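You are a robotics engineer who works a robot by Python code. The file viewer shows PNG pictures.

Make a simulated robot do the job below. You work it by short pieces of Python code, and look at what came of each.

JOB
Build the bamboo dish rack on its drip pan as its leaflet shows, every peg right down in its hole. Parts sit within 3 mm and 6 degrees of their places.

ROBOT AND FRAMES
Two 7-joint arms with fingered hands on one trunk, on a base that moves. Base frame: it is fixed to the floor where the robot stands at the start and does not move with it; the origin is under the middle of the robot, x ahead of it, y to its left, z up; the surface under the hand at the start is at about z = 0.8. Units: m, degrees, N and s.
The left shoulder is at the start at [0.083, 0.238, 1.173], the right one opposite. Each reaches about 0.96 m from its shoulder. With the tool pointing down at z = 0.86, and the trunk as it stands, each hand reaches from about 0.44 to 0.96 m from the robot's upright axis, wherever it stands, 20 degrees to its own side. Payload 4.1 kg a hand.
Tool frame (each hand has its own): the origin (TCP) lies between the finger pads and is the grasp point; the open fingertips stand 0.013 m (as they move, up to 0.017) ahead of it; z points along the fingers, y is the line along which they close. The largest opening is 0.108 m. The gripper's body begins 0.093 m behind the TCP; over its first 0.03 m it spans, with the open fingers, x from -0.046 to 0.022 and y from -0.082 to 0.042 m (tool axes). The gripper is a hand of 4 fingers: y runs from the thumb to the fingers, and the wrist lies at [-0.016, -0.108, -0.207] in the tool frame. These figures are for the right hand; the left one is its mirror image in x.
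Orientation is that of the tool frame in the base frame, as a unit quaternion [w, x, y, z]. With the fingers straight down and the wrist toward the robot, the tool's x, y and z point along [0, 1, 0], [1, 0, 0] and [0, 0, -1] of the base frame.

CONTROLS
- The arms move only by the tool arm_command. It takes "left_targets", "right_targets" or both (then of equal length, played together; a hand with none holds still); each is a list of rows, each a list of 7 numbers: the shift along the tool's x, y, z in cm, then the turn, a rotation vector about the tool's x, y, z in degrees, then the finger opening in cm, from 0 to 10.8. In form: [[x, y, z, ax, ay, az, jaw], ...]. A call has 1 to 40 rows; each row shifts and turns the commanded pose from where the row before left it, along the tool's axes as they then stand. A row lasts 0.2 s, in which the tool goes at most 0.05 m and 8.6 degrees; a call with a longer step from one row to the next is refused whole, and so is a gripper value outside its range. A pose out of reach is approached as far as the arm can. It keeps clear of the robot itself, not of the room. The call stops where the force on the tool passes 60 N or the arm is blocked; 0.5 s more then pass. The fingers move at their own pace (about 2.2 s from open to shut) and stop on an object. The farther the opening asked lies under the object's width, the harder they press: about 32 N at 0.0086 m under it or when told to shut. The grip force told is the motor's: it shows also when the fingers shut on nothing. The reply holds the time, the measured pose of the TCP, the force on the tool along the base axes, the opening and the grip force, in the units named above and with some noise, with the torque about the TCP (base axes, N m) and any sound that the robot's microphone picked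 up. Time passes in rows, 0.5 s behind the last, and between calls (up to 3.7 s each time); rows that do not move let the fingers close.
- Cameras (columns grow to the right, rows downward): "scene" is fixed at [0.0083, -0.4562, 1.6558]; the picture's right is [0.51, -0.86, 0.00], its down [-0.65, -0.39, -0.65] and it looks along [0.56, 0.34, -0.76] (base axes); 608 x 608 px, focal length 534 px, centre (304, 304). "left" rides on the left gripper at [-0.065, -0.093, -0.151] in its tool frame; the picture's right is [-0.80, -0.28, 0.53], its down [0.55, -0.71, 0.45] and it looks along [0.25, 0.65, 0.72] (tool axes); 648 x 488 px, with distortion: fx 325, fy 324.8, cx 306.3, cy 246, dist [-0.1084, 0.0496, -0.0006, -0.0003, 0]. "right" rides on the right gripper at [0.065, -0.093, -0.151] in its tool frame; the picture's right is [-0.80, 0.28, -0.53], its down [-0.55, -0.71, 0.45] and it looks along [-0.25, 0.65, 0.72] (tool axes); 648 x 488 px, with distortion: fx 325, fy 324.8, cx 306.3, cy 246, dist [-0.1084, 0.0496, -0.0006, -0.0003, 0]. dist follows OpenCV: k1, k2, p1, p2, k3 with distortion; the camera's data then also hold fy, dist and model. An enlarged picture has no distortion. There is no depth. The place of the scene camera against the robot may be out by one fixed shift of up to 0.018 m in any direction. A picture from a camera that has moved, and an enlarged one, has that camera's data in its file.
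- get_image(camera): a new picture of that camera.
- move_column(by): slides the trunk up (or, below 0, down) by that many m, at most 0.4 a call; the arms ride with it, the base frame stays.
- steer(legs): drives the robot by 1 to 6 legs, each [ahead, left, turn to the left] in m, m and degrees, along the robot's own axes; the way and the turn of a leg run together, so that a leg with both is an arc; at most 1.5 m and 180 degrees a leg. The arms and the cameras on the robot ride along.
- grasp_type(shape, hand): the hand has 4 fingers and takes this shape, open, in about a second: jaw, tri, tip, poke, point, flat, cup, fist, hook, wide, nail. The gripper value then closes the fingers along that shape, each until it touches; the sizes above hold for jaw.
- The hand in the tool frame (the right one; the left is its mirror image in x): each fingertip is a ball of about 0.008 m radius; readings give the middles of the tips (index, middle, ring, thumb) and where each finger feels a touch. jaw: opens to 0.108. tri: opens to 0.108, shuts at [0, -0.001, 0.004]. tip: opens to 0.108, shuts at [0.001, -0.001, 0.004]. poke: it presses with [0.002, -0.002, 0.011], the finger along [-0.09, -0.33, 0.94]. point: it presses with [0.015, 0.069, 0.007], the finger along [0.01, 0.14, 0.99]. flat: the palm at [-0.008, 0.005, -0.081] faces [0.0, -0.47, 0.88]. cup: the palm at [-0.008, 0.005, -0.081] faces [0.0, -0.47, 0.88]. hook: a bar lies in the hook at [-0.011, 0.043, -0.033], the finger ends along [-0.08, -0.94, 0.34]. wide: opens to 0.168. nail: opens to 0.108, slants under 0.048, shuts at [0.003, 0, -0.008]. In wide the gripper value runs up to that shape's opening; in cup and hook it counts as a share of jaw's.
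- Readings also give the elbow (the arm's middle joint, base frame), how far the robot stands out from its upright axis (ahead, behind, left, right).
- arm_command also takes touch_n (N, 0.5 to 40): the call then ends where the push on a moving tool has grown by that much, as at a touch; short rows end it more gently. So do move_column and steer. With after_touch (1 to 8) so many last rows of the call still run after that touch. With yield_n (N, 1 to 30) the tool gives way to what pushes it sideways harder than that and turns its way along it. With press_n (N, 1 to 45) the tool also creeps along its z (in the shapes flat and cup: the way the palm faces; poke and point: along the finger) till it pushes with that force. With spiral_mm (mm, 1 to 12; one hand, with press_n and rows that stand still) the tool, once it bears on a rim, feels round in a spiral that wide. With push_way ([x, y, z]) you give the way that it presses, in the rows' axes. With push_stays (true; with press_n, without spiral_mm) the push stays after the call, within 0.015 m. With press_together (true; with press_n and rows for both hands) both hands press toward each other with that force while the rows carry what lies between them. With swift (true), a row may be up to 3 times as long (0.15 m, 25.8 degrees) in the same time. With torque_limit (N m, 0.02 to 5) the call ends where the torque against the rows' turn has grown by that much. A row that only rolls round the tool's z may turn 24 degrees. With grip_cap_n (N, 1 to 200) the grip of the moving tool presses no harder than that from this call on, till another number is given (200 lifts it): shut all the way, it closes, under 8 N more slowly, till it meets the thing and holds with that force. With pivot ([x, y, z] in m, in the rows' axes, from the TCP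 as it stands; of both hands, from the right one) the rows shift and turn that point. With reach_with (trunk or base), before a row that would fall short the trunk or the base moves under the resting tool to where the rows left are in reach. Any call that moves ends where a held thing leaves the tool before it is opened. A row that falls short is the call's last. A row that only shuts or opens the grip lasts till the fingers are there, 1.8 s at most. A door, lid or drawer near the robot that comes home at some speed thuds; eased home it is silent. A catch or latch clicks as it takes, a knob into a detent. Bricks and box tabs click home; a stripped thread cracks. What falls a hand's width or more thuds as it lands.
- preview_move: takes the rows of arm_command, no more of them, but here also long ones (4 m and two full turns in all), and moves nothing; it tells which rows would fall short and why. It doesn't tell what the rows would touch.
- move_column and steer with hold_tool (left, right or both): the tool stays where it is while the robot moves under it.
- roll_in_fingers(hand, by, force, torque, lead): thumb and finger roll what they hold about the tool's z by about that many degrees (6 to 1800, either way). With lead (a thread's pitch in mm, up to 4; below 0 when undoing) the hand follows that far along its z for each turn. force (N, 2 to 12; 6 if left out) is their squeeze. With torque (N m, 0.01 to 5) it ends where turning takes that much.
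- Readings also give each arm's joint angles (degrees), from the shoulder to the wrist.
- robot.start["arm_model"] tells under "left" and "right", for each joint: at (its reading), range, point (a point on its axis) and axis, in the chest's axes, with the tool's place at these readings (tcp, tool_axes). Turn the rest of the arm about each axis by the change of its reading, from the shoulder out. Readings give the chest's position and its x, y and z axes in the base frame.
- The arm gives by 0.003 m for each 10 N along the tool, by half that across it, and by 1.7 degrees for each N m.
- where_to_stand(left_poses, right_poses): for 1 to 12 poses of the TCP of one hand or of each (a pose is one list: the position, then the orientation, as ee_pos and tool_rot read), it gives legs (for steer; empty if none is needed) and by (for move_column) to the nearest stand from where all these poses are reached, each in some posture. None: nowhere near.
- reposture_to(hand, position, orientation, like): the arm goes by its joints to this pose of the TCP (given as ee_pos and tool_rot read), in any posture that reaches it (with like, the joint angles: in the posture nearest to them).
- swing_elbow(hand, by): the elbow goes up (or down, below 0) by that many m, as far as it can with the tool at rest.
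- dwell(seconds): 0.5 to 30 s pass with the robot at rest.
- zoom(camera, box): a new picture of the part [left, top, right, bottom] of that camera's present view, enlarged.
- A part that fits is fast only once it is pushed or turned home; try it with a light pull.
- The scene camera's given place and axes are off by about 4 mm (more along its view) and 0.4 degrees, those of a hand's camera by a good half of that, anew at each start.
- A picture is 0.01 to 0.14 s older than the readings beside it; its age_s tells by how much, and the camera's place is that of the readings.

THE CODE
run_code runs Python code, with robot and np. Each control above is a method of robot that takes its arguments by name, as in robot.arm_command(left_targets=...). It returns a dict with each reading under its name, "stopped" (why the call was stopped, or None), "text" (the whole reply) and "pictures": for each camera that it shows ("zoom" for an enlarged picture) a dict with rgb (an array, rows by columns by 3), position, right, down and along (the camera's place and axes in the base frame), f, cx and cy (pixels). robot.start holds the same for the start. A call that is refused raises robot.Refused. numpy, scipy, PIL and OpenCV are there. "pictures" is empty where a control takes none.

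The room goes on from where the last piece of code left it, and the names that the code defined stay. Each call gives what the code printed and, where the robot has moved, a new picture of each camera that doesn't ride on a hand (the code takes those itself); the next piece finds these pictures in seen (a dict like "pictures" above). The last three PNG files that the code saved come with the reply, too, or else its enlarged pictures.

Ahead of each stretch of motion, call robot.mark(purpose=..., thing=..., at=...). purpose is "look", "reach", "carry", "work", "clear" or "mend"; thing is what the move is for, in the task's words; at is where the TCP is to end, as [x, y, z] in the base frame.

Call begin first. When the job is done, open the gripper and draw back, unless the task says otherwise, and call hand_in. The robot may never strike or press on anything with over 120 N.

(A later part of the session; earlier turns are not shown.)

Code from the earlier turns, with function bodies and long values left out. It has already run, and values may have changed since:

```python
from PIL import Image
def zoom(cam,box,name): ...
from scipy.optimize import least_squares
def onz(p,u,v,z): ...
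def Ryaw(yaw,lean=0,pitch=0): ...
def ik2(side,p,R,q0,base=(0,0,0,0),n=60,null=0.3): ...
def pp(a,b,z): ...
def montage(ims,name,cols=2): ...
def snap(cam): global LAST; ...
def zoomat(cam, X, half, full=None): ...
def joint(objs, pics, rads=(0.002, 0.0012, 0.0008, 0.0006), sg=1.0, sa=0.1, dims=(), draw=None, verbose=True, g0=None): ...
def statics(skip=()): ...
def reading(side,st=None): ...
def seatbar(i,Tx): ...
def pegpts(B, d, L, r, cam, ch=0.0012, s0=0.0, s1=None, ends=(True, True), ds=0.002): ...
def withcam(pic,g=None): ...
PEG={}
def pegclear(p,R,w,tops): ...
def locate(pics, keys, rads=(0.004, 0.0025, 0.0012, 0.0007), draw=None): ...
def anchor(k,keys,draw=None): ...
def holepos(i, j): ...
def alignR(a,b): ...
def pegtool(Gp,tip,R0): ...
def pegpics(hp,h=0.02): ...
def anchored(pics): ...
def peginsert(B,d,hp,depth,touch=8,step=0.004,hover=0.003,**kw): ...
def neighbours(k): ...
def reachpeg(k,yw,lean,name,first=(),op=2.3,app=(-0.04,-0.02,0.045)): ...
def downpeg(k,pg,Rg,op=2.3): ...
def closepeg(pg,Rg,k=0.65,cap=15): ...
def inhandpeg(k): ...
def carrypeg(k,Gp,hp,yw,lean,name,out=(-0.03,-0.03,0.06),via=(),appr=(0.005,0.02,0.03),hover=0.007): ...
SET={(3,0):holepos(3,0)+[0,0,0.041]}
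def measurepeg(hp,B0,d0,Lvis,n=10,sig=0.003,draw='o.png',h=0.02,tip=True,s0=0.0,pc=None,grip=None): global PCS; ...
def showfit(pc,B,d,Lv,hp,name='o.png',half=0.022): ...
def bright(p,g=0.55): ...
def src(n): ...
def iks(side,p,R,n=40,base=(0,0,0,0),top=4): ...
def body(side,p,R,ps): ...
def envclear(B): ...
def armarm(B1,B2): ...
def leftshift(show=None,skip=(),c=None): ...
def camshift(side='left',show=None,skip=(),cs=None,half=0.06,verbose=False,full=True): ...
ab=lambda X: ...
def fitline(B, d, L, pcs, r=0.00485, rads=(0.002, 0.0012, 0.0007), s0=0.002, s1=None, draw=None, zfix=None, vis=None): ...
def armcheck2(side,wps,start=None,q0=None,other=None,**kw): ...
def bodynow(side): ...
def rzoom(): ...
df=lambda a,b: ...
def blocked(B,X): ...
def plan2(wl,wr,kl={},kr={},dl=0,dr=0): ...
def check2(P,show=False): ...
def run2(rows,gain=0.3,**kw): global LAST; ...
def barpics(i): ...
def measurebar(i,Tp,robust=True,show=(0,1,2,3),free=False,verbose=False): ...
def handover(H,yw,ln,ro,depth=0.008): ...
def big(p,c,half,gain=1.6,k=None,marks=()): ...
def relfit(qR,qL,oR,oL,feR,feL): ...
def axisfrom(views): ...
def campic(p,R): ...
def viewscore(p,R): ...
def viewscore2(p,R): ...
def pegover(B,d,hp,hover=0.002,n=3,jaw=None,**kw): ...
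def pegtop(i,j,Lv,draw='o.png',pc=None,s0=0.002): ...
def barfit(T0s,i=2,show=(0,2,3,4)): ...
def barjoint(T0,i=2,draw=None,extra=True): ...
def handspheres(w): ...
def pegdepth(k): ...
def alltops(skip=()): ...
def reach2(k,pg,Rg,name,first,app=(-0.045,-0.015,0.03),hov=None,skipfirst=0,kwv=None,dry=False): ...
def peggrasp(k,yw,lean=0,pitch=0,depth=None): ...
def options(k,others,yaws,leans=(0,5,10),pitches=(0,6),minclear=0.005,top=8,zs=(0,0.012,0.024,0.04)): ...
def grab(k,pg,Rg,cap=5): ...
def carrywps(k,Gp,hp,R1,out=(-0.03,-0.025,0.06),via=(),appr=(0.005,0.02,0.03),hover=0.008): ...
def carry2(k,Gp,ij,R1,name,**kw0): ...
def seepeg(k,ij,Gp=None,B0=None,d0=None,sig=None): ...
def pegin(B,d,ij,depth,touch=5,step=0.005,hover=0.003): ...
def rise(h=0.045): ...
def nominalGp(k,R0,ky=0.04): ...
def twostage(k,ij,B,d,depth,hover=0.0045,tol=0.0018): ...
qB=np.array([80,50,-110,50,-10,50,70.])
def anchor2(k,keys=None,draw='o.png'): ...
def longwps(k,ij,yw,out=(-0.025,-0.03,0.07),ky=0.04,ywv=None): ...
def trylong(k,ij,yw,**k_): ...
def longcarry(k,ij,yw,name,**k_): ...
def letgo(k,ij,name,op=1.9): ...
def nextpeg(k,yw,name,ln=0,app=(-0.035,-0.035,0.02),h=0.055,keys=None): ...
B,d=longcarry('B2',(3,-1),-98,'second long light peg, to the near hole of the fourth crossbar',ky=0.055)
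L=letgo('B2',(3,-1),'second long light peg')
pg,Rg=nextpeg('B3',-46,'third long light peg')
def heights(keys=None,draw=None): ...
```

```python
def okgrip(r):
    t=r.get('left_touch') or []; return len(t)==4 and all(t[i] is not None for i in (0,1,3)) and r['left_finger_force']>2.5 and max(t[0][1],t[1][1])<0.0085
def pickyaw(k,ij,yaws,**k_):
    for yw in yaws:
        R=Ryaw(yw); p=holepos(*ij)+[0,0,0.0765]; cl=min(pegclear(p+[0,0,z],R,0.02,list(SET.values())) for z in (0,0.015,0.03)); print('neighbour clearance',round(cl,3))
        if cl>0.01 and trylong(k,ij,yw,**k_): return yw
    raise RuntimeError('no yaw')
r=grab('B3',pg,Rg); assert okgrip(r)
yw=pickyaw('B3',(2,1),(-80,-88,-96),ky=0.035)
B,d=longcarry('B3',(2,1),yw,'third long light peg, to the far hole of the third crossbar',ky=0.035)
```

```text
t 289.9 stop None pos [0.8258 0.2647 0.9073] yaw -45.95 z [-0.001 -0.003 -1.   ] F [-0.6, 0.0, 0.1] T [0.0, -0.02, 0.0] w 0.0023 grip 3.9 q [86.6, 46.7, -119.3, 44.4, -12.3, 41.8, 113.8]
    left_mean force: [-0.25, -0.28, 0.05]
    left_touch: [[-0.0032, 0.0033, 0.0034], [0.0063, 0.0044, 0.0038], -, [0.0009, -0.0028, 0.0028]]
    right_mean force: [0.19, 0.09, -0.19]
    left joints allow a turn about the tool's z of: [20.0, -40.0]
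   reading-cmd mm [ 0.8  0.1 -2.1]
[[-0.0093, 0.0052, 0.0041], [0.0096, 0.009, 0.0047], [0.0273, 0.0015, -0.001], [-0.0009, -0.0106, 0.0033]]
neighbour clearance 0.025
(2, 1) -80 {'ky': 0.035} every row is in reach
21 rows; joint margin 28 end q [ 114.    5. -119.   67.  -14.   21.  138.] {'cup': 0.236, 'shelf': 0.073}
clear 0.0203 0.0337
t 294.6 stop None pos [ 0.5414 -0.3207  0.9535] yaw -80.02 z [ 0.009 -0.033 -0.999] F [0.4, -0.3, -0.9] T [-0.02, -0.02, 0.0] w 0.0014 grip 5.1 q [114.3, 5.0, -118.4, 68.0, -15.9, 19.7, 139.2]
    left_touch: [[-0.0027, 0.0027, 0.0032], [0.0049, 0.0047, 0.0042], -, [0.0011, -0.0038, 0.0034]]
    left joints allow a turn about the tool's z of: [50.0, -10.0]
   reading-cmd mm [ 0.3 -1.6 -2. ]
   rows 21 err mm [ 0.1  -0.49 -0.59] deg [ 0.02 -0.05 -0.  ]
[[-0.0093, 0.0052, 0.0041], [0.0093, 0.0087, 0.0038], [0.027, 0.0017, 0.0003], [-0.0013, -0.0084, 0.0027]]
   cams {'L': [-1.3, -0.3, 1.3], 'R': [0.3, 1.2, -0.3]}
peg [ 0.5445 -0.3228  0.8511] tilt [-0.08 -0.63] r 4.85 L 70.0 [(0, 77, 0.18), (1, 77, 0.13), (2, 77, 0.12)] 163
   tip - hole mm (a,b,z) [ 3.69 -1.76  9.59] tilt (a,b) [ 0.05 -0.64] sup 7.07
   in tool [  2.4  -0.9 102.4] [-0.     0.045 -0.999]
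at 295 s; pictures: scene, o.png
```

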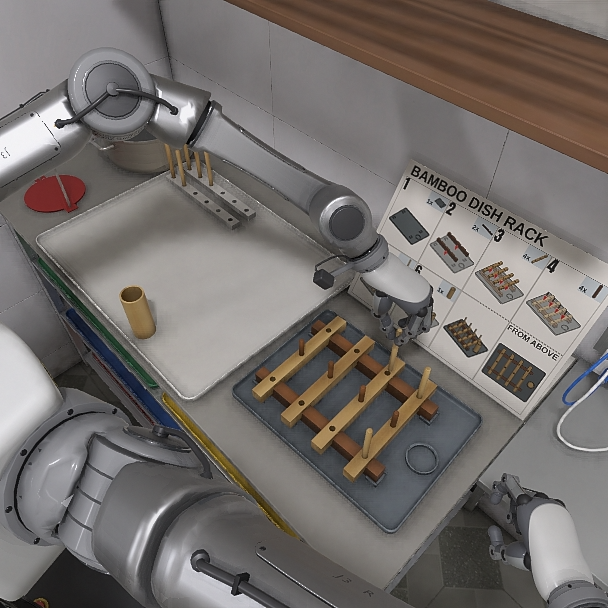

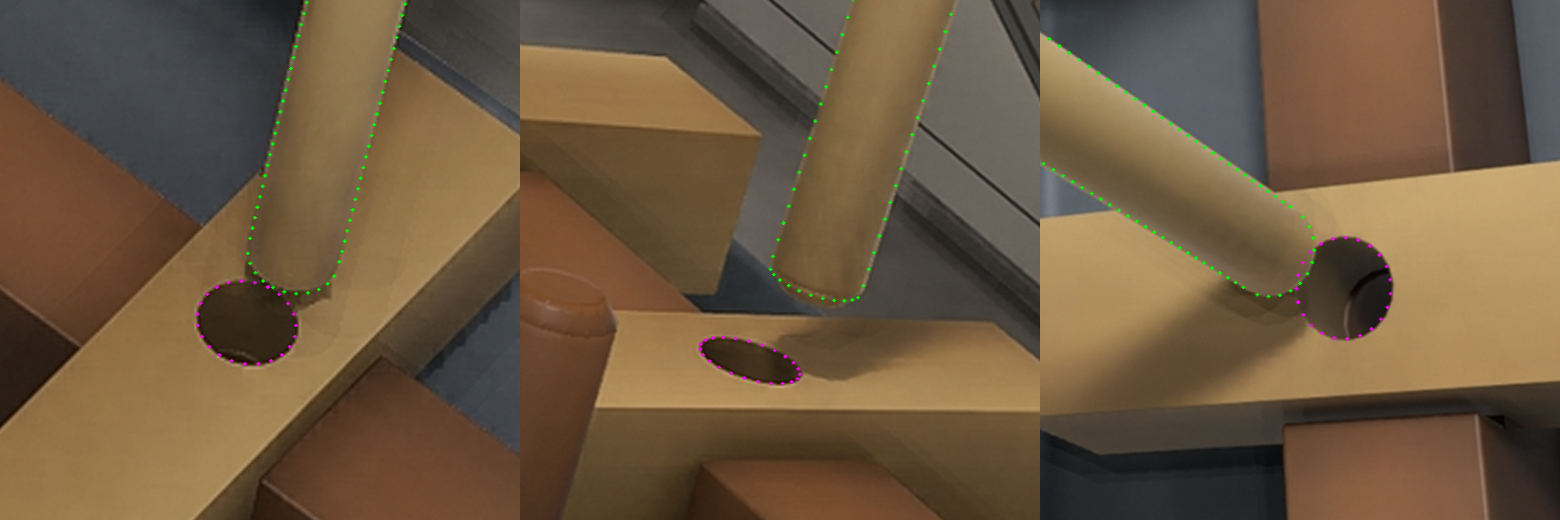

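```python
_ng=nominalGp
def nominalGp(k,R0,ky=0.035):
    g=_ng(k,R0,ky); return g[0]+np.array([0.002,0.0012,-0.0005]),g[1]
def setlong(k,ij,B,d,name):
    z0=reading('left')[0][2]; r=pegin(B,d,ij,0.0298,touch=3.5); dep=z0-reading('left')[0][2]-(B-holepos(*ij))[2]
    top,L=pegtop(*ij,0.087,draw='o2.png'); assert dep>0.0255 and 0.083<L<0.0895,(dep,L)
    return letgo(k,ij,name)
L=setlong('B3',(2,1),B,d,'third long light peg'); assert L<0.0895
pg,Rg=nextpeg('B4',-38,'fourth long light peg')
```

```text
t 297.1 stop None pos [ 0.5393 -0.3172  0.916 ] yaw -80.02 z [ 0.008 -0.045 -0.999] F [0.3, -0.6, 2.2] T [-0.03, 0.03, 0.0] w 0.0019 grip 5.4 q [110.4, 4.1, -119.1, 68.5, -16.8, 16.1, 137.6]
    left_touch: [[-0.0038, 0.0022, 0.0036], [0.0052, 0.0049, 0.0041], -, [0.0016, -0.0034, 0.0026]]
    left joints allow a turn about the tool's z of: [50.0, -20.0]
   reading-cmd mm [ 1.2 -1.3  0.6]
[[-0.0088, 0.0043, 0.004], [0.0093, 0.0087, 0.0038], [0.027, 0.0017, 0.0003], [-0.0013, -0.0084, 0.0027]]
   tip depth by reading mm 27.9
   cams {'L': [-2.0, 0.2, 1.5], 'R': [0.3, 1.3, -0.3]}
peg [ 0.541  -0.3199  0.8415] tilt [ 0.3  -0.18] r 4.85 L 86.4 [(0, 62, 0.15), (1, 64, 0.09), (2, 56, 0.14)] 129
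t 298.4 stop None pos [ 0.537  -0.3171  0.915 ] yaw -80.01 z [ 0.006 -0.044 -0.999] F [-0.2, 0.2, -0.1] T [0.05, -0.03, 0.01] w 0.02 grip 0.1 q [110.4, 4.1, -119.1, 68.5, -16.8, 16.1, 137.6]
    left_mean force: [0.1, 0.18, 0.84]
    right_mean force: [-0.04, 0.08, 0.07]
    left joints allow a turn about the tool's z of: [50.0, -20.0]
   reading-cmd mm [-1.1 -1.2 -0.4]
   cams {'L': [-0.6, -0.1, 1.5], 'R': [0.2, 1.3, -0.3]}
peg [ 0.5409 -0.32    0.8415] tilt [0.34 0.02] r 4.85 L 86.6 [(0, 93, 0.14), (1, 88, 0.12), (2, 82, 0.11)] 195
clear [  1.   6.  29.  40.  70. 105. 121. 136. 158. 186. 217. 250. 263. 223. 183. 144. 105.  69.  37.  20.  11.  11.]
22 rows; joint margin 21 end q [  85.   49. -112.   38.  -23.   45.  123.] {'cup': 0.231, 'rod': 0.183, 'pot': 0.09, 'shelf': 0.097}
t 303.2 stop None pos [0.8351 0.3097 0.9379] yaw -38.05 z [-0.002 -0.001 -1.   ] F [-0.1, -0.3, -0.4] T [0.0, 0.02, -0.01] w 0.0186 grip 0.1 q [89.4, 49.4, -123.7, 43.7, -10.1, 41.3, 118.8]
    left joints allow a turn about the tool's z of: [10.0, -30.0]
   reading-cmd mm [-1.4  0.8 -0.5]
   rows 22 err mm [-0.41  0.25 -0.15] deg [-0.02  0.03 -0.01]
camera shift mm [ 1.64 -1.76 -0.14] n 704 med 0.19
true - read [ 0.6 -0.7  1.9] true - est [-0.4 -0.1  1.5]
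at 303 s; pictures: scene, o2.png, o.png
```

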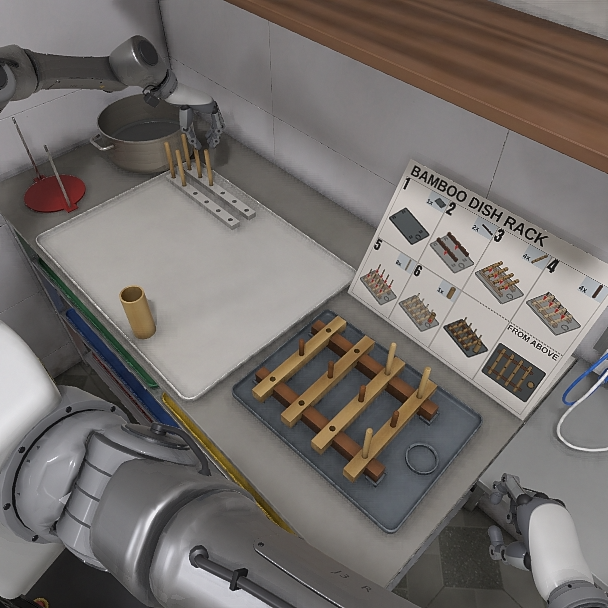

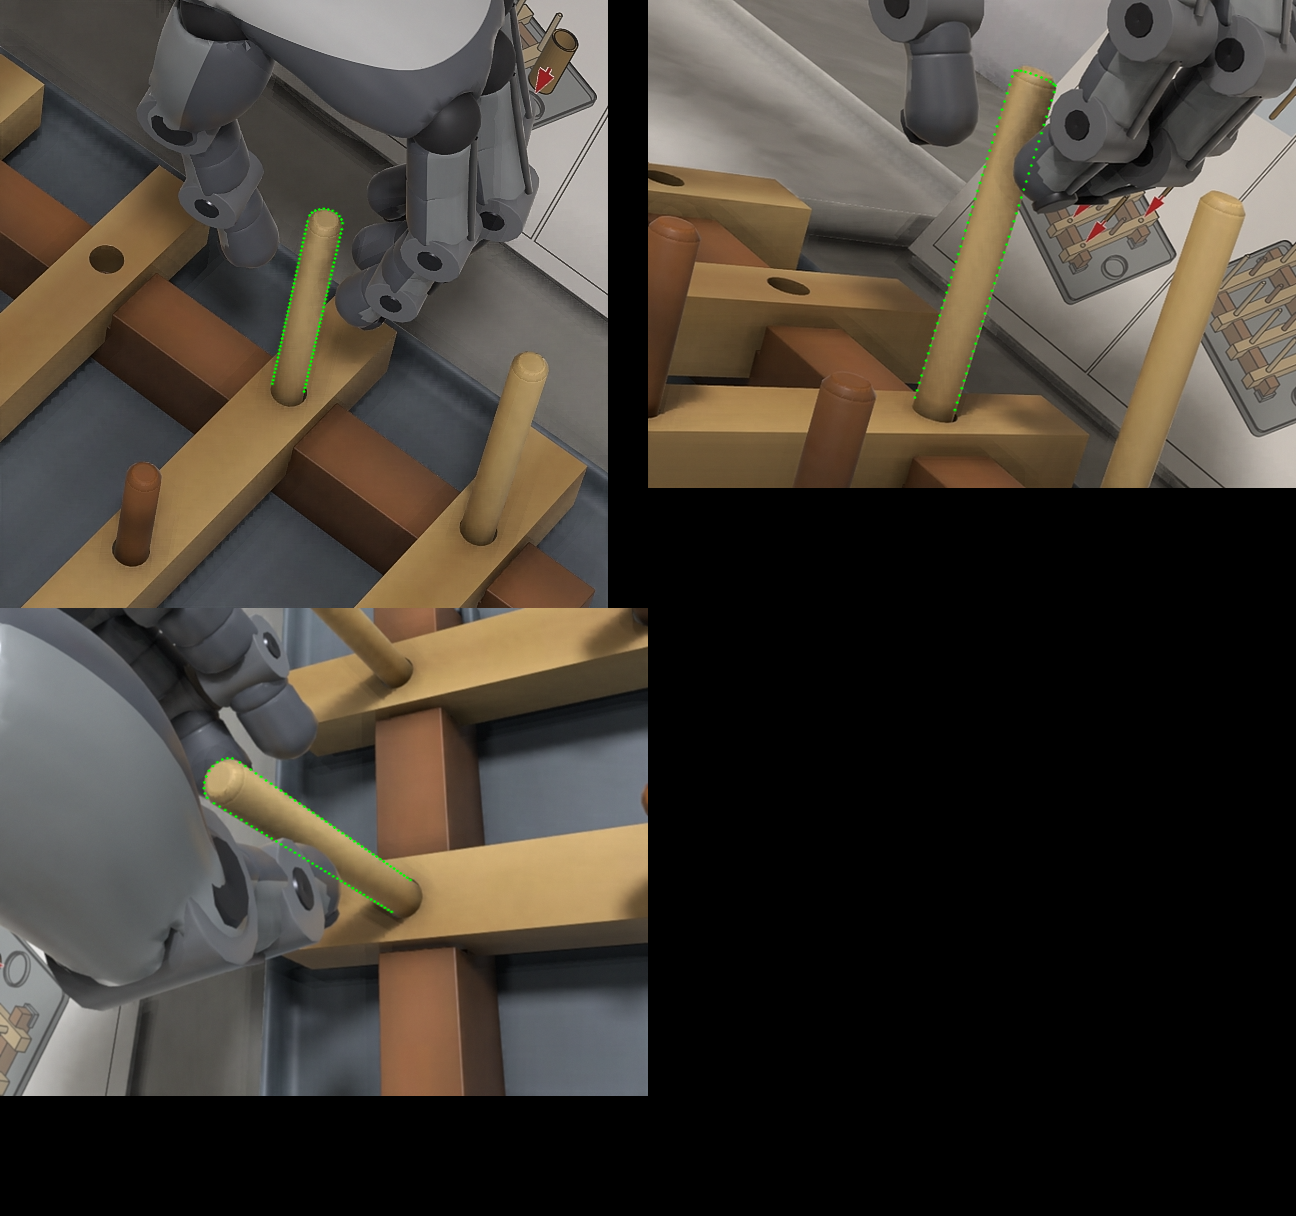

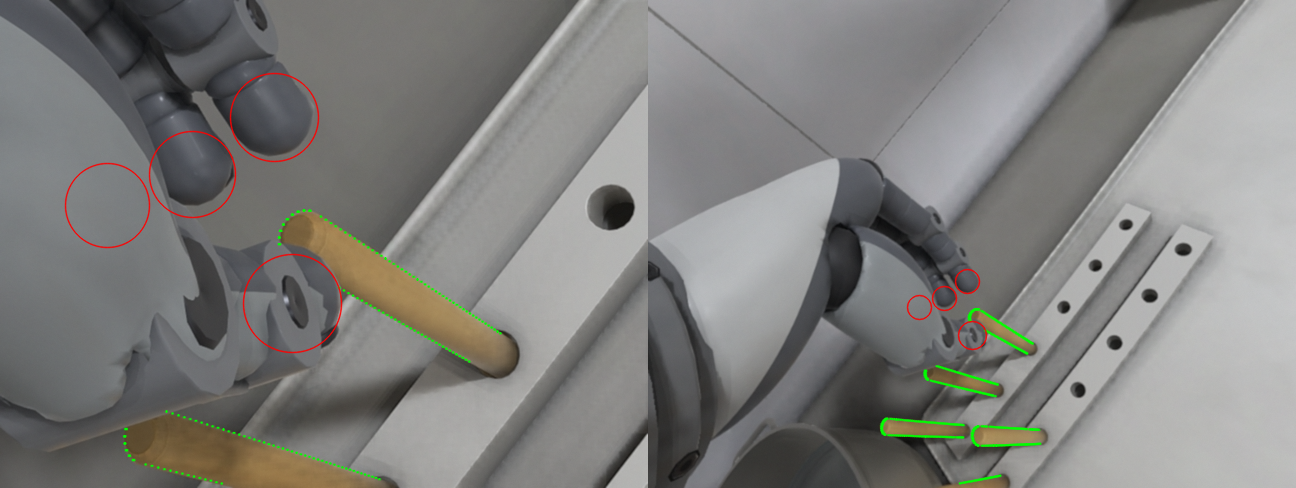

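```python
lp=snap('left'); zp=zoom('left',[90,370,350,488],'a.png'); zp['cam']='L'; sp_=zoomat('scene',np.array([0.86,0.5,0.88]),0.16)
montage([bright(zp),bright(sp_)],'o.png'); print(np.asarray(zp['rgb']).shape)
```

```text
(488, 648, 3)
at 303 s; pictures: a.png, o.png
```

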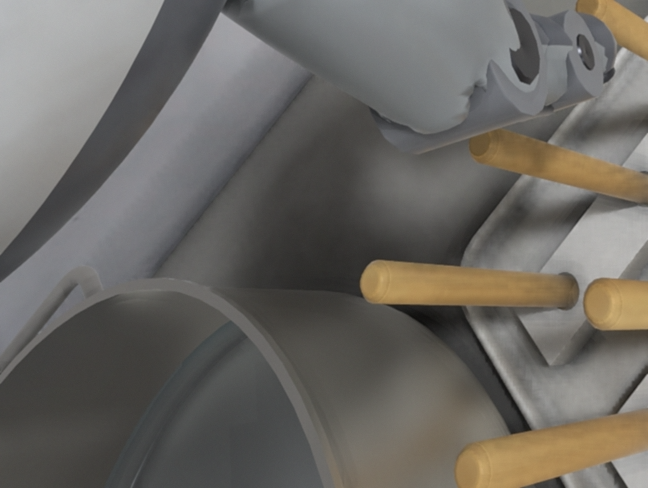

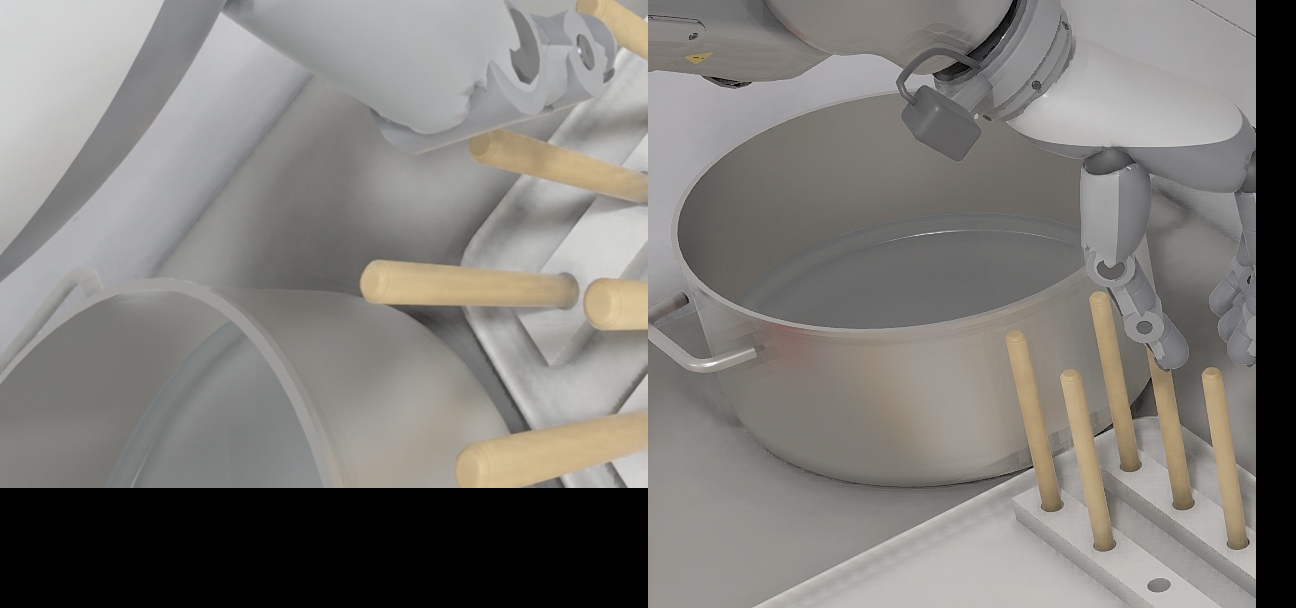

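```python
qs=[withcam(zp),withcam(sp_)]
pts=[[(100,291),(160,278),(205,287),(250,320),(290,368),(325,432),(345,486),(30,352)],
     [(671-648,232),(683-648,190),(720-648,153),(800-648,112),(870-648,94),(690-648,278),(740-648,312),(810-648,331),(880-648,334),(960-648,323),(1030-648,301),(1080-648,277)]]
def f(x): return np.concatenate([[np.linalg.norm(onz(q,u,v,x[2])[:2]-x[:2])-x[3] for u,v in P_] for q,P_ in zip(qs,pts)])*1e3
s=least_squares(f,[0.865,0.54,0.92,0.115]); POT=s.x; print(POT.round(4),s.fun.round(1))
for k in ('F5','B5','F6','B6'): print(k,round(np.linalg.norm(PEG[k][:2]-POT[:2])-POT[3],4),np.degrees(np.arctan2(*(POT[:2]-PEG[k][:2])[::-1])).round())
def potclear(p,R,w=0.017):
    Sx,Sr=handspheres(w); X=p+Sx@R.T
    return float((np.hypot(np.maximum(0,np.linalg.norm(X[:,:2]-POT[:2],axis=1)-POT[3]),np.maximum(0,X[:,2]-POT[2]))-Sr).min())
for k,oth in (('F5',['B5','F6','B6']),('B5',['F6','B6']),('F6',['B6']),('B6',[])):
    for yw in (-50,-40,-30,-20,-10):
        o=[]
        for ln in (0,5):
            pg_,Rg_=peggrasp(k,yw,ln); q,e,mg,ps=ik2('left',pg_+[0,0,0.04],Rg_,qB,null=0.1)
            o.append((ln,round(potclear(pg_,Rg_)*1e3),round(float(pegclear(pg_,Rg_,0.017,[PEG[j] for j in oth]+[np.zeros(3)]))*1e3),round(mg) if e<0.001 else -1,round(q[3])))
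        print(k,yw,o)
```

```text
[0.9011 0.5647 0.8982 0.123 ] [ 0.4 -0.6 -0.6 -1.1 -0.3  1.   1.7 -2.5 -1.1  0.4  0.5  1.   1.3 -1.5 -1.   0.1  0.4 -0.   0.   1.8]
F5 0.1001 64.0
B5 0.0958 77.0
F6 0.0553 61.0
B6 0.0498 77.0
F5 -50 [(0, 75, 5, 34, 36), (5, 75, 6, 43, 45)]
F5 -40 [(0, 70, 10, 43, 45), (5, 71, 10, 43, 51)]
F5 -30 [(0, 67, 10, 37, 52), (5, 68, 11, 34, 57)]
F5 -20 [(0, 64, 12, 25, 58), (5, 65, 12, 21, 61)]
F5 -10 [(0, 62, 8, 12, 63), (5, 64, 8, 6, 64)]
B5 -50 [(0, 75, 21, -1, 11), (5, 76, 23, 13, 15)]
B5 -40 [(0, 72, 23, 15, 17), (5, 72, 23, 28, 30)]
B5 -30 [(0, 67, 18, 29, 31), (5, 68, 18, 36, 38)]
B5 -20 [(0, 64, 13, 28, 40), (5, 65, 13, 24, 44)]
B5 -10 [(0, 61, 8, 15, 47), (5, 62, 8, 10, 49)]
F6 -50 [(0, 30, 5, 12, 14), (5, 31, 6, 28, 30)]
F6 -40 [(0, 26, 10, 29, 31), (5, 27, 10, 38, 40)]
F6 -30 [(0, 23, 10, 39, 41), (5, 24, 11, 41, 47)]
F6 -20 [(0, 20, 12, 31, 48), (5, 22, 12, 27, 52)]
F6 -10 [(0, 19, 12, 18, 54), (5, 21, 12, 13, 56)]
B6 -50 [(0, 31, 1296, -1, 16), (5, 31, 1295, -1, 3)]
B6 -40 [(0, 27, 1295, -1, 18), (5, 28, 1295, -1, 11)]
B6 -30 [(0, 23, 1293, -1, 10), (5, 24, 1293, 20, 22)]
B6 -20 [(0, 20, 1291, 22, 24), (5, 21, 1291, 30, 32)]
B6 -10 [(0, 17, 1289, 21, 34), (5, 18, 1289, 17, 38)]
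at 303 s; pictures: none, as the robot has not moved
```

```python
r=grab('B4',pg,Rg); assert okgrip(r)
yw=pickyaw('B4',(2,-1),(-92,-98,-105),ky=0.035,out=(-0.02,-0.04,0.07))
B,d=longcarry('B4',(2,-1),yw,'fourth long light peg, to the near hole of the third crossbar',ky=0.035,out=(-0.02,-0.04,0.07))
```

```text
t 306.0 stop None pos [0.8375 0.309  0.9072] yaw -38.05 z [ 0.  0. -1.] F [0.1, -0.5, 0.5] T [0.01, 0.02, 0.03] w 0.0029 grip 4.1 q [86.1, 47.8, -122.6, 41.7, -9.3, 40.2, 116.9]
    left_mean force: [-0.4, 0.05, 0.15]
    left_touch: [[-0.0039, 0.0036, 0.004], [0.0038, 0.004, 0.0036], -, [0.0007, -0.0037, 0.0028]]
    right_mean force: [-0.22, -0.01, -0.36]
    left joints allow a turn about the tool's z of: [10.0, -30.0]
   reading-cmd mm [ 1.   0.1 -2.2]
[[-0.0094, 0.0075, 0.0041], [0.0084, 0.0068, 0.0044], [0.027, 0.0034, -0.0003], [-0.0011, -0.0099, 0.004]]
neighbour clearance 0.025
(2, -1) -92 {'ky': 0.035, 'out': (-0.02, -0.04, 0.07)} every row is in reach
24 rows; joint margin 26 end q [ 122.   10. -117.   96.  -15.    6.  134.] {'cup': 0.134, 'shelf': 0.076}
clear 0.0165 0.0327
t 311.3 stop None pos [ 0.3929 -0.2886  0.9512] yaw -91.84 z [ 0.001 -0.034 -0.999] F [-0.5, -0.9, -0.1] T [0.0, 0.01, -0.01] w 0.0016 grip 5.2 q [121.7, 9.5, -116.6, 95.9, -17.5, 5.2, 137.2]
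    left_touch: [[-0.0044, 0.0045, 0.0035], [0.0044, 0.0038, 0.0037], -, [0.0, -0.0025, 0.003]]
    left joints allow a turn about the tool's z of: [100.0, -10.0]
   reading-cmd mm [ 0.2 -1.8 -3.7]
   rows 24 err mm [ 0.06 -0.53 -1.12] deg [ 0.02 -0.04  0.05]
[[-0.0094, 0.0071, 0.0045], [0.0095, 0.0065, 0.0035], [0.027, 0.0021, 0.0], [-0.0011, -0.0099, 0.004]]
   cams {'L': [-0.4, 0.3, 2.3], 'R': [0.2, 1.0, -0.6]}
peg [ 0.3921 -0.2895  0.8493] tilt [ 1.09 -0.97] r 4.85 L 70.0 [(0, 76, 0.17), (1, 76, 0.12), (2, 77, 0.09)] 174
   tip - hole mm (a,b,z) [-2.31 -1.12  7.8 ] tilt (a,b) [ 1.27 -0.71] sup 7.03
   in tool [ -1.   -2.6 101.9] [ 0.022  0.05  -0.998]
at 311 s; pictures: scene, o.png
```

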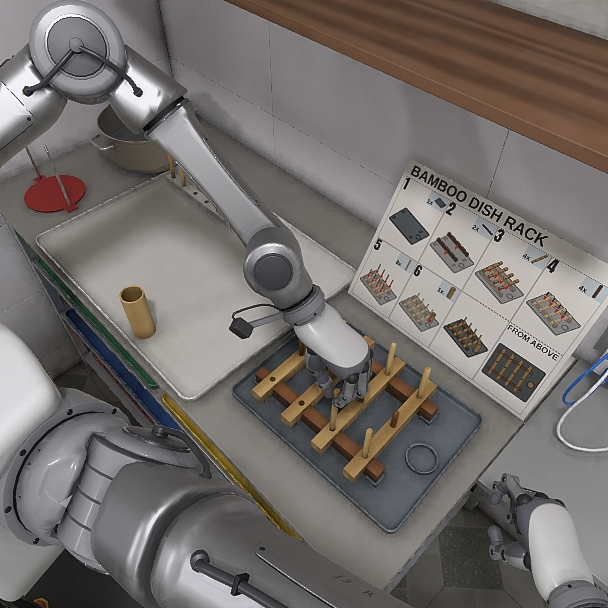

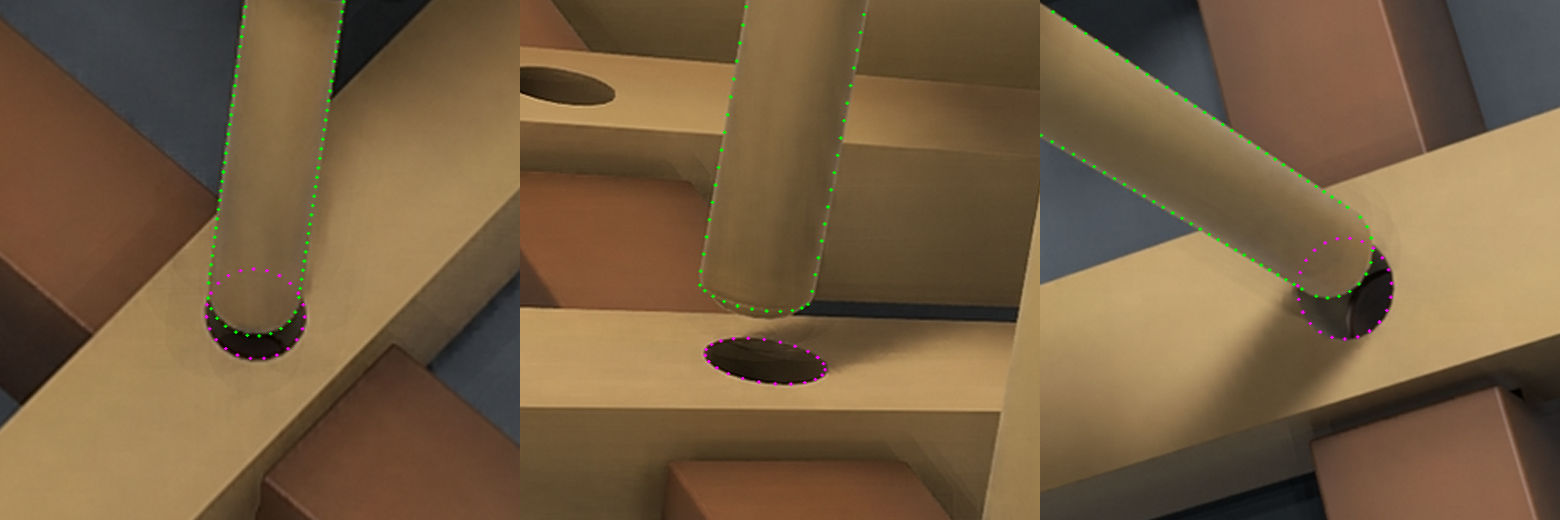

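```python
L=setlong('B4',(2,-1),B,d,'fourth long light peg'); assert L<0.0895
pg,Rg=nextpeg('F5',-36,'fifth long light peg',app=(-0.035,-0.03,0.02))
```

```text
t 313.8 stop None pos [ 0.3937 -0.2839  0.9156] yaw -91.86 z [ 0.019 -0.044 -0.999] F [-0.8, 0.7, 1.8] T [-0.01, 0.0, 0.02] w 0.002 grip 4.7 q [118.3, 7.6, -118.5, 95.9, -18.7, 0.8, 135.5]
    left_touch: [[-0.0037, 0.0039, 0.0037], [0.0044, 0.004, 0.0031], -, [-0.0007, -0.0027, 0.0029]]
    left joints allow a turn about the tool's z of: [100.0, -10.0]
   reading-cmd mm [ 0.4  1.1 -0.6]
[[-0.0094, 0.0071, 0.0045], [0.0095, 0.0065, 0.0035], [0.027, 0.0021, 0.0], [-0.0011, -0.0099, 0.004]]
   tip depth by reading mm 27.8
   cams {'L': [-0.1, -0.5, 1.7], 'R': [0.3, 1.0, -0.7]}
peg [ 0.3947 -0.2885  0.8415] tilt [0.43 0.32] r 4.85 L 86.6 [(0, 65, 0.09), (1, 65, 0.2), (2, 70, 0.09)] 147
t 315.1 stop None pos [ 0.3944 -0.2843  0.9143] yaw -91.86 z [ 0.019 -0.044 -0.999] F [0.3, 0.1, 0.5] T [0.03, 0.0, -0.01] w 0.0189 grip 0.1 q [118.3, 7.6, -118.6, 95.9, -18.7, 0.8, 135.5]
    left_mean force: [-0.12, -0.16, 0.61]
    right_mean force: [-0.03, 0.09, 0.09]
    left joints allow a turn about the tool's z of: [100.0, -10.0]
   reading-cmd mm [ 1.1  0.7 -1.9]
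   cams {'L': [-1.9, -0.8, 1.9], 'R': [0.2, 1.0, -0.7]}
peg [ 0.3943 -0.2887  0.8415] tilt [-0.13  0.03] r 4.85 L 86.9 [(0, 85, 0.1), (1, 56, 0.1), (2, 95, 0.1)] 181
clear [  3.   7.  29.  40.  70.  80.  74.  80.  99. 126. 159. 194. 230. 267. 260. 220. 180. 141. 103.  66.  35.  19.  11.  11.]
24 rows; joint margin 16 end q [  85.   59. -112.   50.  -24.   42.  123.] {'cup': 0.154, 'rod': 0.159, 'pot': 0.042, 'shelf': 0.114}
t 320.3 stop None pos [0.8018 0.3652 0.9383] yaw -36.00 z [-0.004 -0.002 -1.   ] F [0.0, 0.1, -0.6] T [0.0, -0.02, -0.01] w 0.0178 grip 0.0 q [89.3, 58.1, -122.8, 52.1, -12.4, 38.8, 117.5]
    left joints allow a turn about the tool's z of: [20.0, -30.0]
   reading-cmd mm [ 2.  -1.1 -0.1]
   rows 24 err mm [ 0.61 -0.33 -0.03] deg [-0.03  0.06  0.  ]
camera shift mm [ 3.25 -1.17 -0.12] n 575 med 0.16
true - read [1.2 0.4 1.1] true - est [ 2.6 -0.4  1. ]
at 320 s; pictures: scene, o2.png, o.png
```

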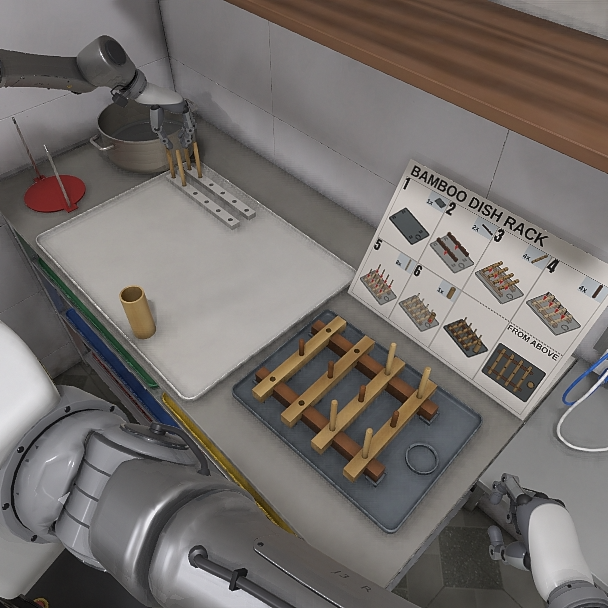

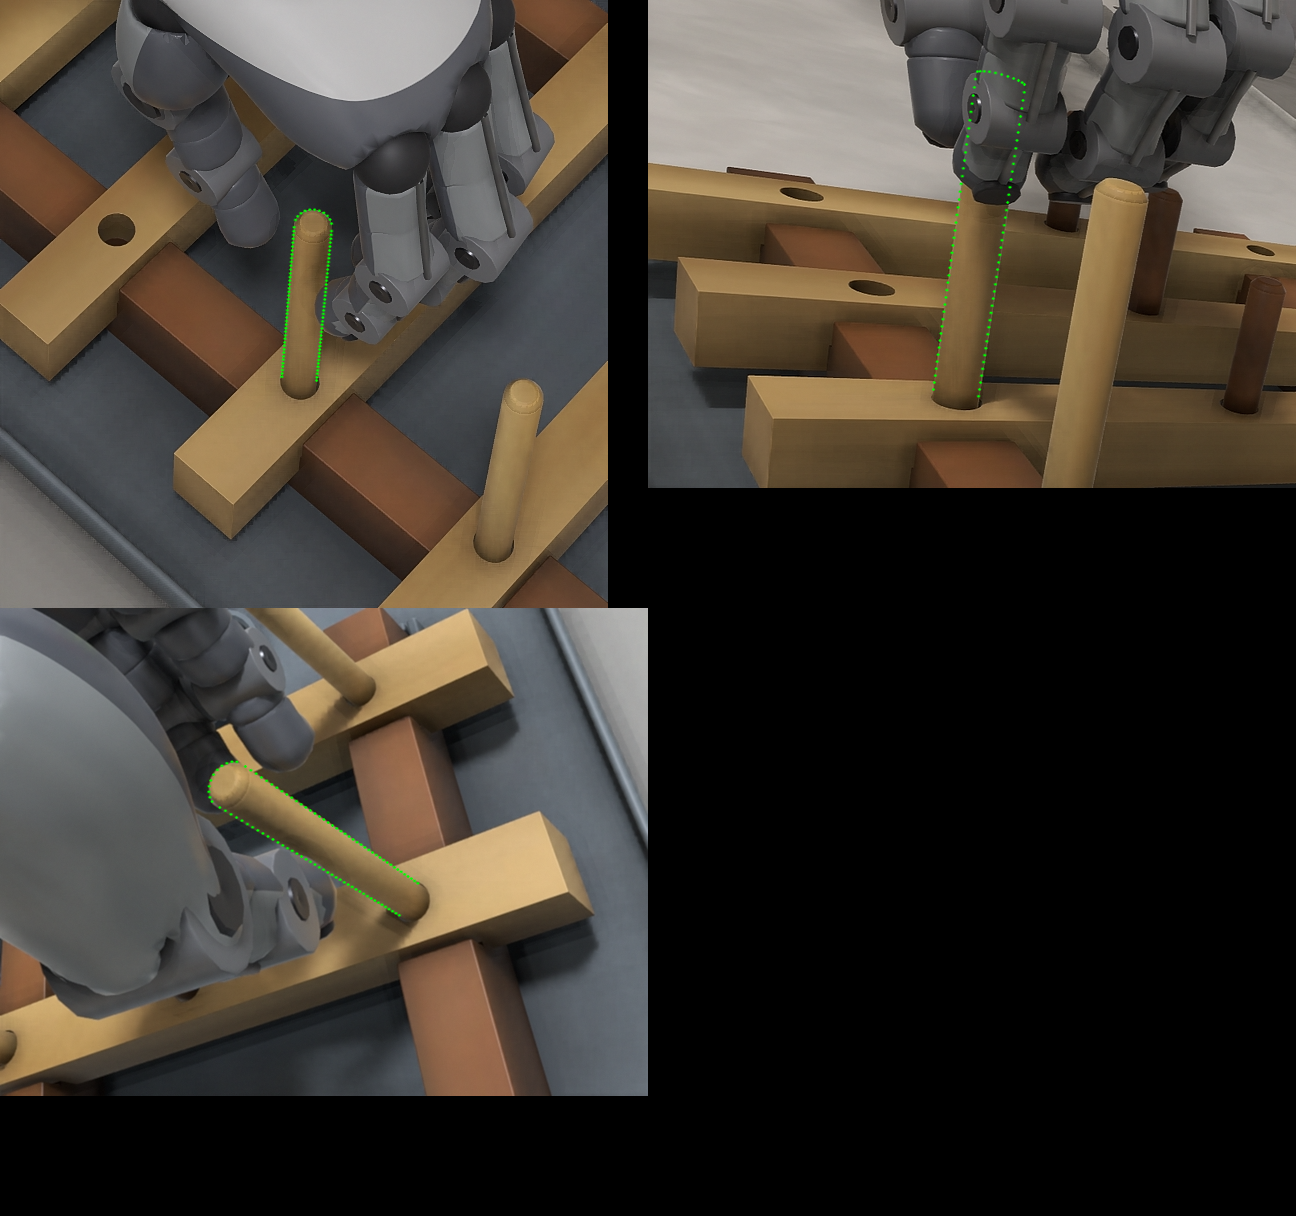

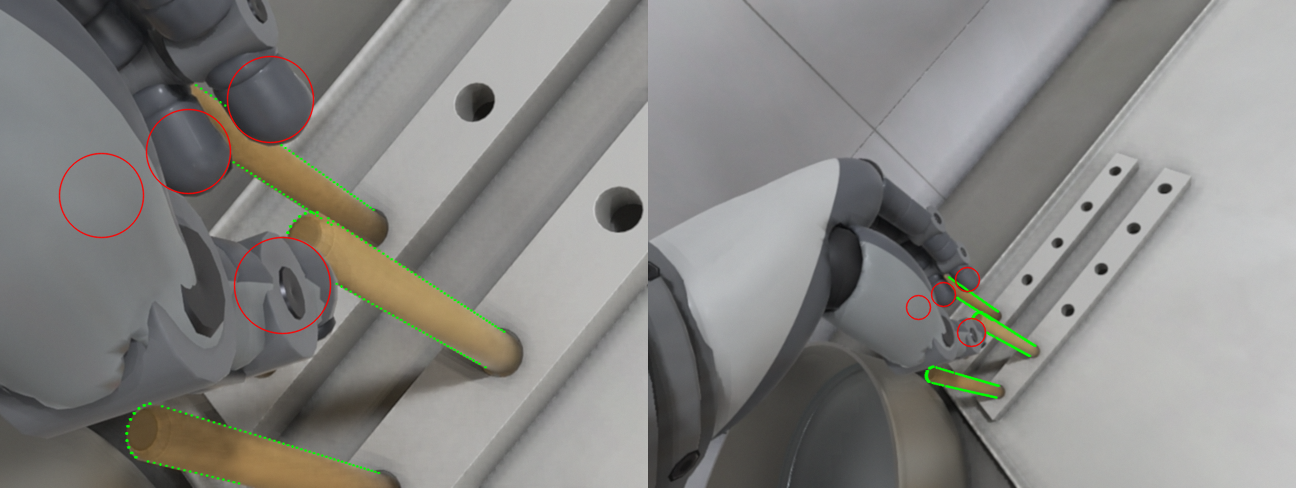

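```python
r=grab('F5',pg,Rg); assert okgrip(r)
k_=dict(ky=0.04,out=(-0.03,-0.035,0.07))
yw=pickyaw('F5',(1,1),(-76,-84,-92),**k_)
B,d=longcarry('F5',(1,1),yw,'fifth long light peg, to the far hole of the second crossbar',**k_)
```

```text
t 323.1 stop None pos [0.7985 0.3664 0.9081] yaw -36.00 z [-0.002 -0.001 -1.   ] F [0.3, 0.2, 1.1] T [-0.04, 0.02, 0.01] w 0.0045 grip 4.0 q [86.3, 57.7, -121.5, 52.7, -12.1, 36.3, 115.7]
    left_mean force: [0.06, -0.27, -0.13]
    left_touch: [[-0.0029, 0.0039, 0.0044], [0.0058, 0.0041, 0.0037], -, [-0.0002, -0.0029, 0.0037]]
    right_mean force: [-0.01, -0.09, 0.27]
    left joints allow a turn about the tool's z of: [30.0, -30.0]
   reading-cmd mm [-1.3  0.1 -1.3]
[[-0.0089, 0.0066, 0.0033], [0.0101, 0.0087, 0.0042], [0.0272, 0.0018, -0.0003], [-0.0014, -0.0103, 0.0027]]
neighbour clearance 0.027
(1, 1) -76 {'ky': 0.04, 'out': (-0.03, -0.035, 0.07)} every row is in reach
22 rows; joint margin 26 end q [ 115.   14. -121.   80.  -16.   14.  139.] {'cup': 0.214, 'shelf': 0.088}
clear 0.0155 0.0328
t 328.0 stop None pos [ 0.5514 -0.2479  0.9505] yaw -76.11 z [ 0.016 -0.032 -0.999] F [-0.2, 0.1, -0.3] T [-0.01, 0.0, -0.01] w 0.0008 grip 4.9 q [114.9, 14.5, -121.2, 81.0, -17.7, 12.6, 139.9]
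    left_touch: [[-0.0025, 0.0035, 0.0037], [0.0053, 0.0048, 0.0038], -, [0.001, -0.0023, 0.0039]]
    left joints allow a turn about the tool's z of: [80.0, -20.0]
   reading-cmd mm [-2.1  1.1 -4.4]
   rows 22 err mm [-0.64  0.32 -1.32] deg [ 0.11 -0.11 -0.03]
[[-0.0089, 0.005, 0.004], [0.0097, 0.0075, 0.0049], [0.0272, 0.0012, 0.0005], [-0.0009, -0.0097, 0.0034]]
   cams {'L': [0.2, -0.5, 2.2], 'R': [0.5, 1.3, -0.4]}
peg [ 0.5516 -0.2507  0.848 ] tilt [ 2.04 -0.79] r 4.85 L 70.0 [(0, 77, 0.17), (1, 77, 0.08), (2, 76, 0.11)] 176
   tip - hole mm (a,b,z) [-4.37 -0.72  6.45] tilt (a,b) [ 2.16 -0.34] sup 6.99
   in tool [ -1.2  -0.9 102.6] [ 0.039  0.057 -0.998]
at 328 s; pictures: scene, o.png
```

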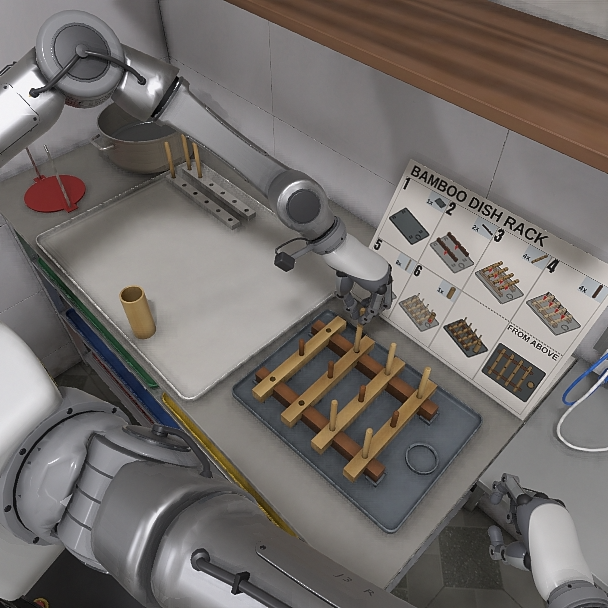

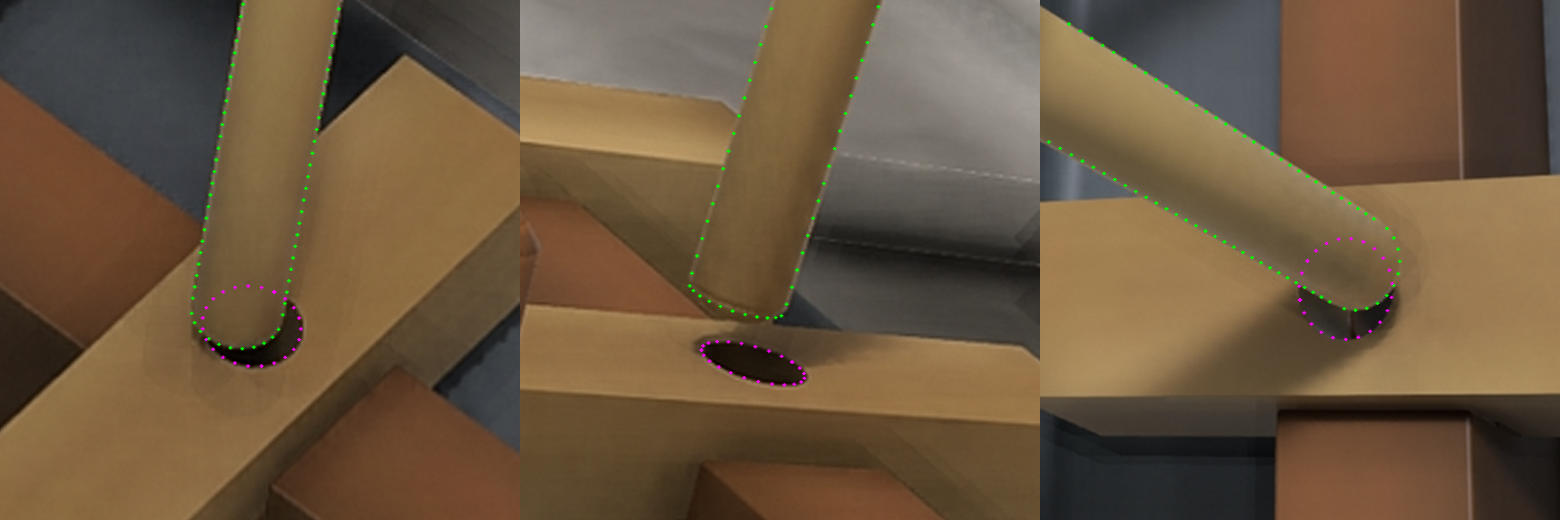

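```python
L=setlong('F5',(1,1),B,d,'fifth long light peg'); assert L<0.0895
pg,Rg=nextpeg('B5',-30,'sixth long light peg',ln=3,app=(-0.03,-0.04,0.015))
```

```text
t 330.5 stop None pos [ 0.5514 -0.2482  0.9153] yaw -76.26 z [ 0.048 -0.049 -0.998] F [-0.3, -0.1, 2.9] T [-0.02, -0.01, 0.0] w 0.0008 grip 4.8 q [111.9, 13.1, -122.5, 81.6, -19.0, 7.1, 138.6]
    left_touch: [[-0.0023, 0.0037, 0.0041], [0.0054, 0.0054, 0.0036], -, [0.001, -0.0026, 0.004]]
    left joints allow a turn about the tool's z of: [80.0, -20.0]
   reading-cmd mm [-2.1 -0.8 -2. ]
[[-0.0089, 0.005, 0.004], [0.0099, 0.0077, 0.0047], [0.0272, 0.0012, 0.0005], [-0.0009, -0.0097, 0.0034]]
   tip depth by reading mm 28.7
   cams {'L': [-1.0, -1.1, 1.7], 'R': [0.3, 1.2, -0.4]}
peg [ 0.5557 -0.2508  0.8415] tilt [-0.26 -0.31] r 4.85 L 86.4 [(0, 62, 0.21), (1, 65, 0.08), (2, 59, 0.13)] 133
t 331.9 stop None pos [ 0.5514 -0.2477  0.9141] yaw -76.26 z [ 0.048 -0.049 -0.998] F [0.5, 1.6, 0.6] T [-0.03, -0.02, 0.0] w 0.0202 grip 0.1 q [111.9, 13.0, -122.5, 81.6, -19.0, 7.1, 138.6]
    left_mean force: [-0.17, 0.03, 1.12]
    right_mean force: [-0.25, -0.35, -0.19]
    left joints allow a turn about the tool's z of: [80.0, -20.0]
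   reading-cmd mm [-2.1 -0.3 -3.2]
   cams {'L': [-0.8, -0.4, 3.0], 'R': [0.3, 1.2, -0.4]}
peg [ 0.5555 -0.2511  0.8415] tilt [ 0.09 -0.14] r 4.85 L 86.5 [(0, 94, 0.12), (1, 79, 0.11), (2, 83, 0.08)] 188
clear [  2.   9.  31.  42.  73. 109. 146. 178. 210. 245. 281. 269. 228. 187. 147. 107.  69.  36.  19.  11.  10.]
21 rows; joint margin 16 end q [  85.   50. -114.   37.  -25.   42.  129.] {'cup': 0.22, 'rod': 0.176, 'pot': 0.048, 'shelf': 0.102}
t 336.6 stop None pos [0.8466 0.3534 0.9379] yaw -30.10 z [ 0.026  0.043 -0.999] F [-0.4, 0.5, 0.0] T [0.03, 0.01, 0.0] w 0.017 grip 0.1 q [88.6, 50.5, -124.7, 41.6, -13.3, 37.6, 124.6]
    left joints allow a turn about the tool's z of: [10.0, -30.0]
   reading-cmd mm [-1.3  0.5 -0.5]
   rows 21 err mm [-0.39  0.14 -0.15] deg [-0.04  0.   -0.03]
camera shift mm [ 1.16 -1.66  0.59] n 537 med 0.19
true - read [ 0.8 -1.3  2. ] true - est [-0.1 -1.   1.6]
at 337 s; pictures: scene, o2.png, o.png
```

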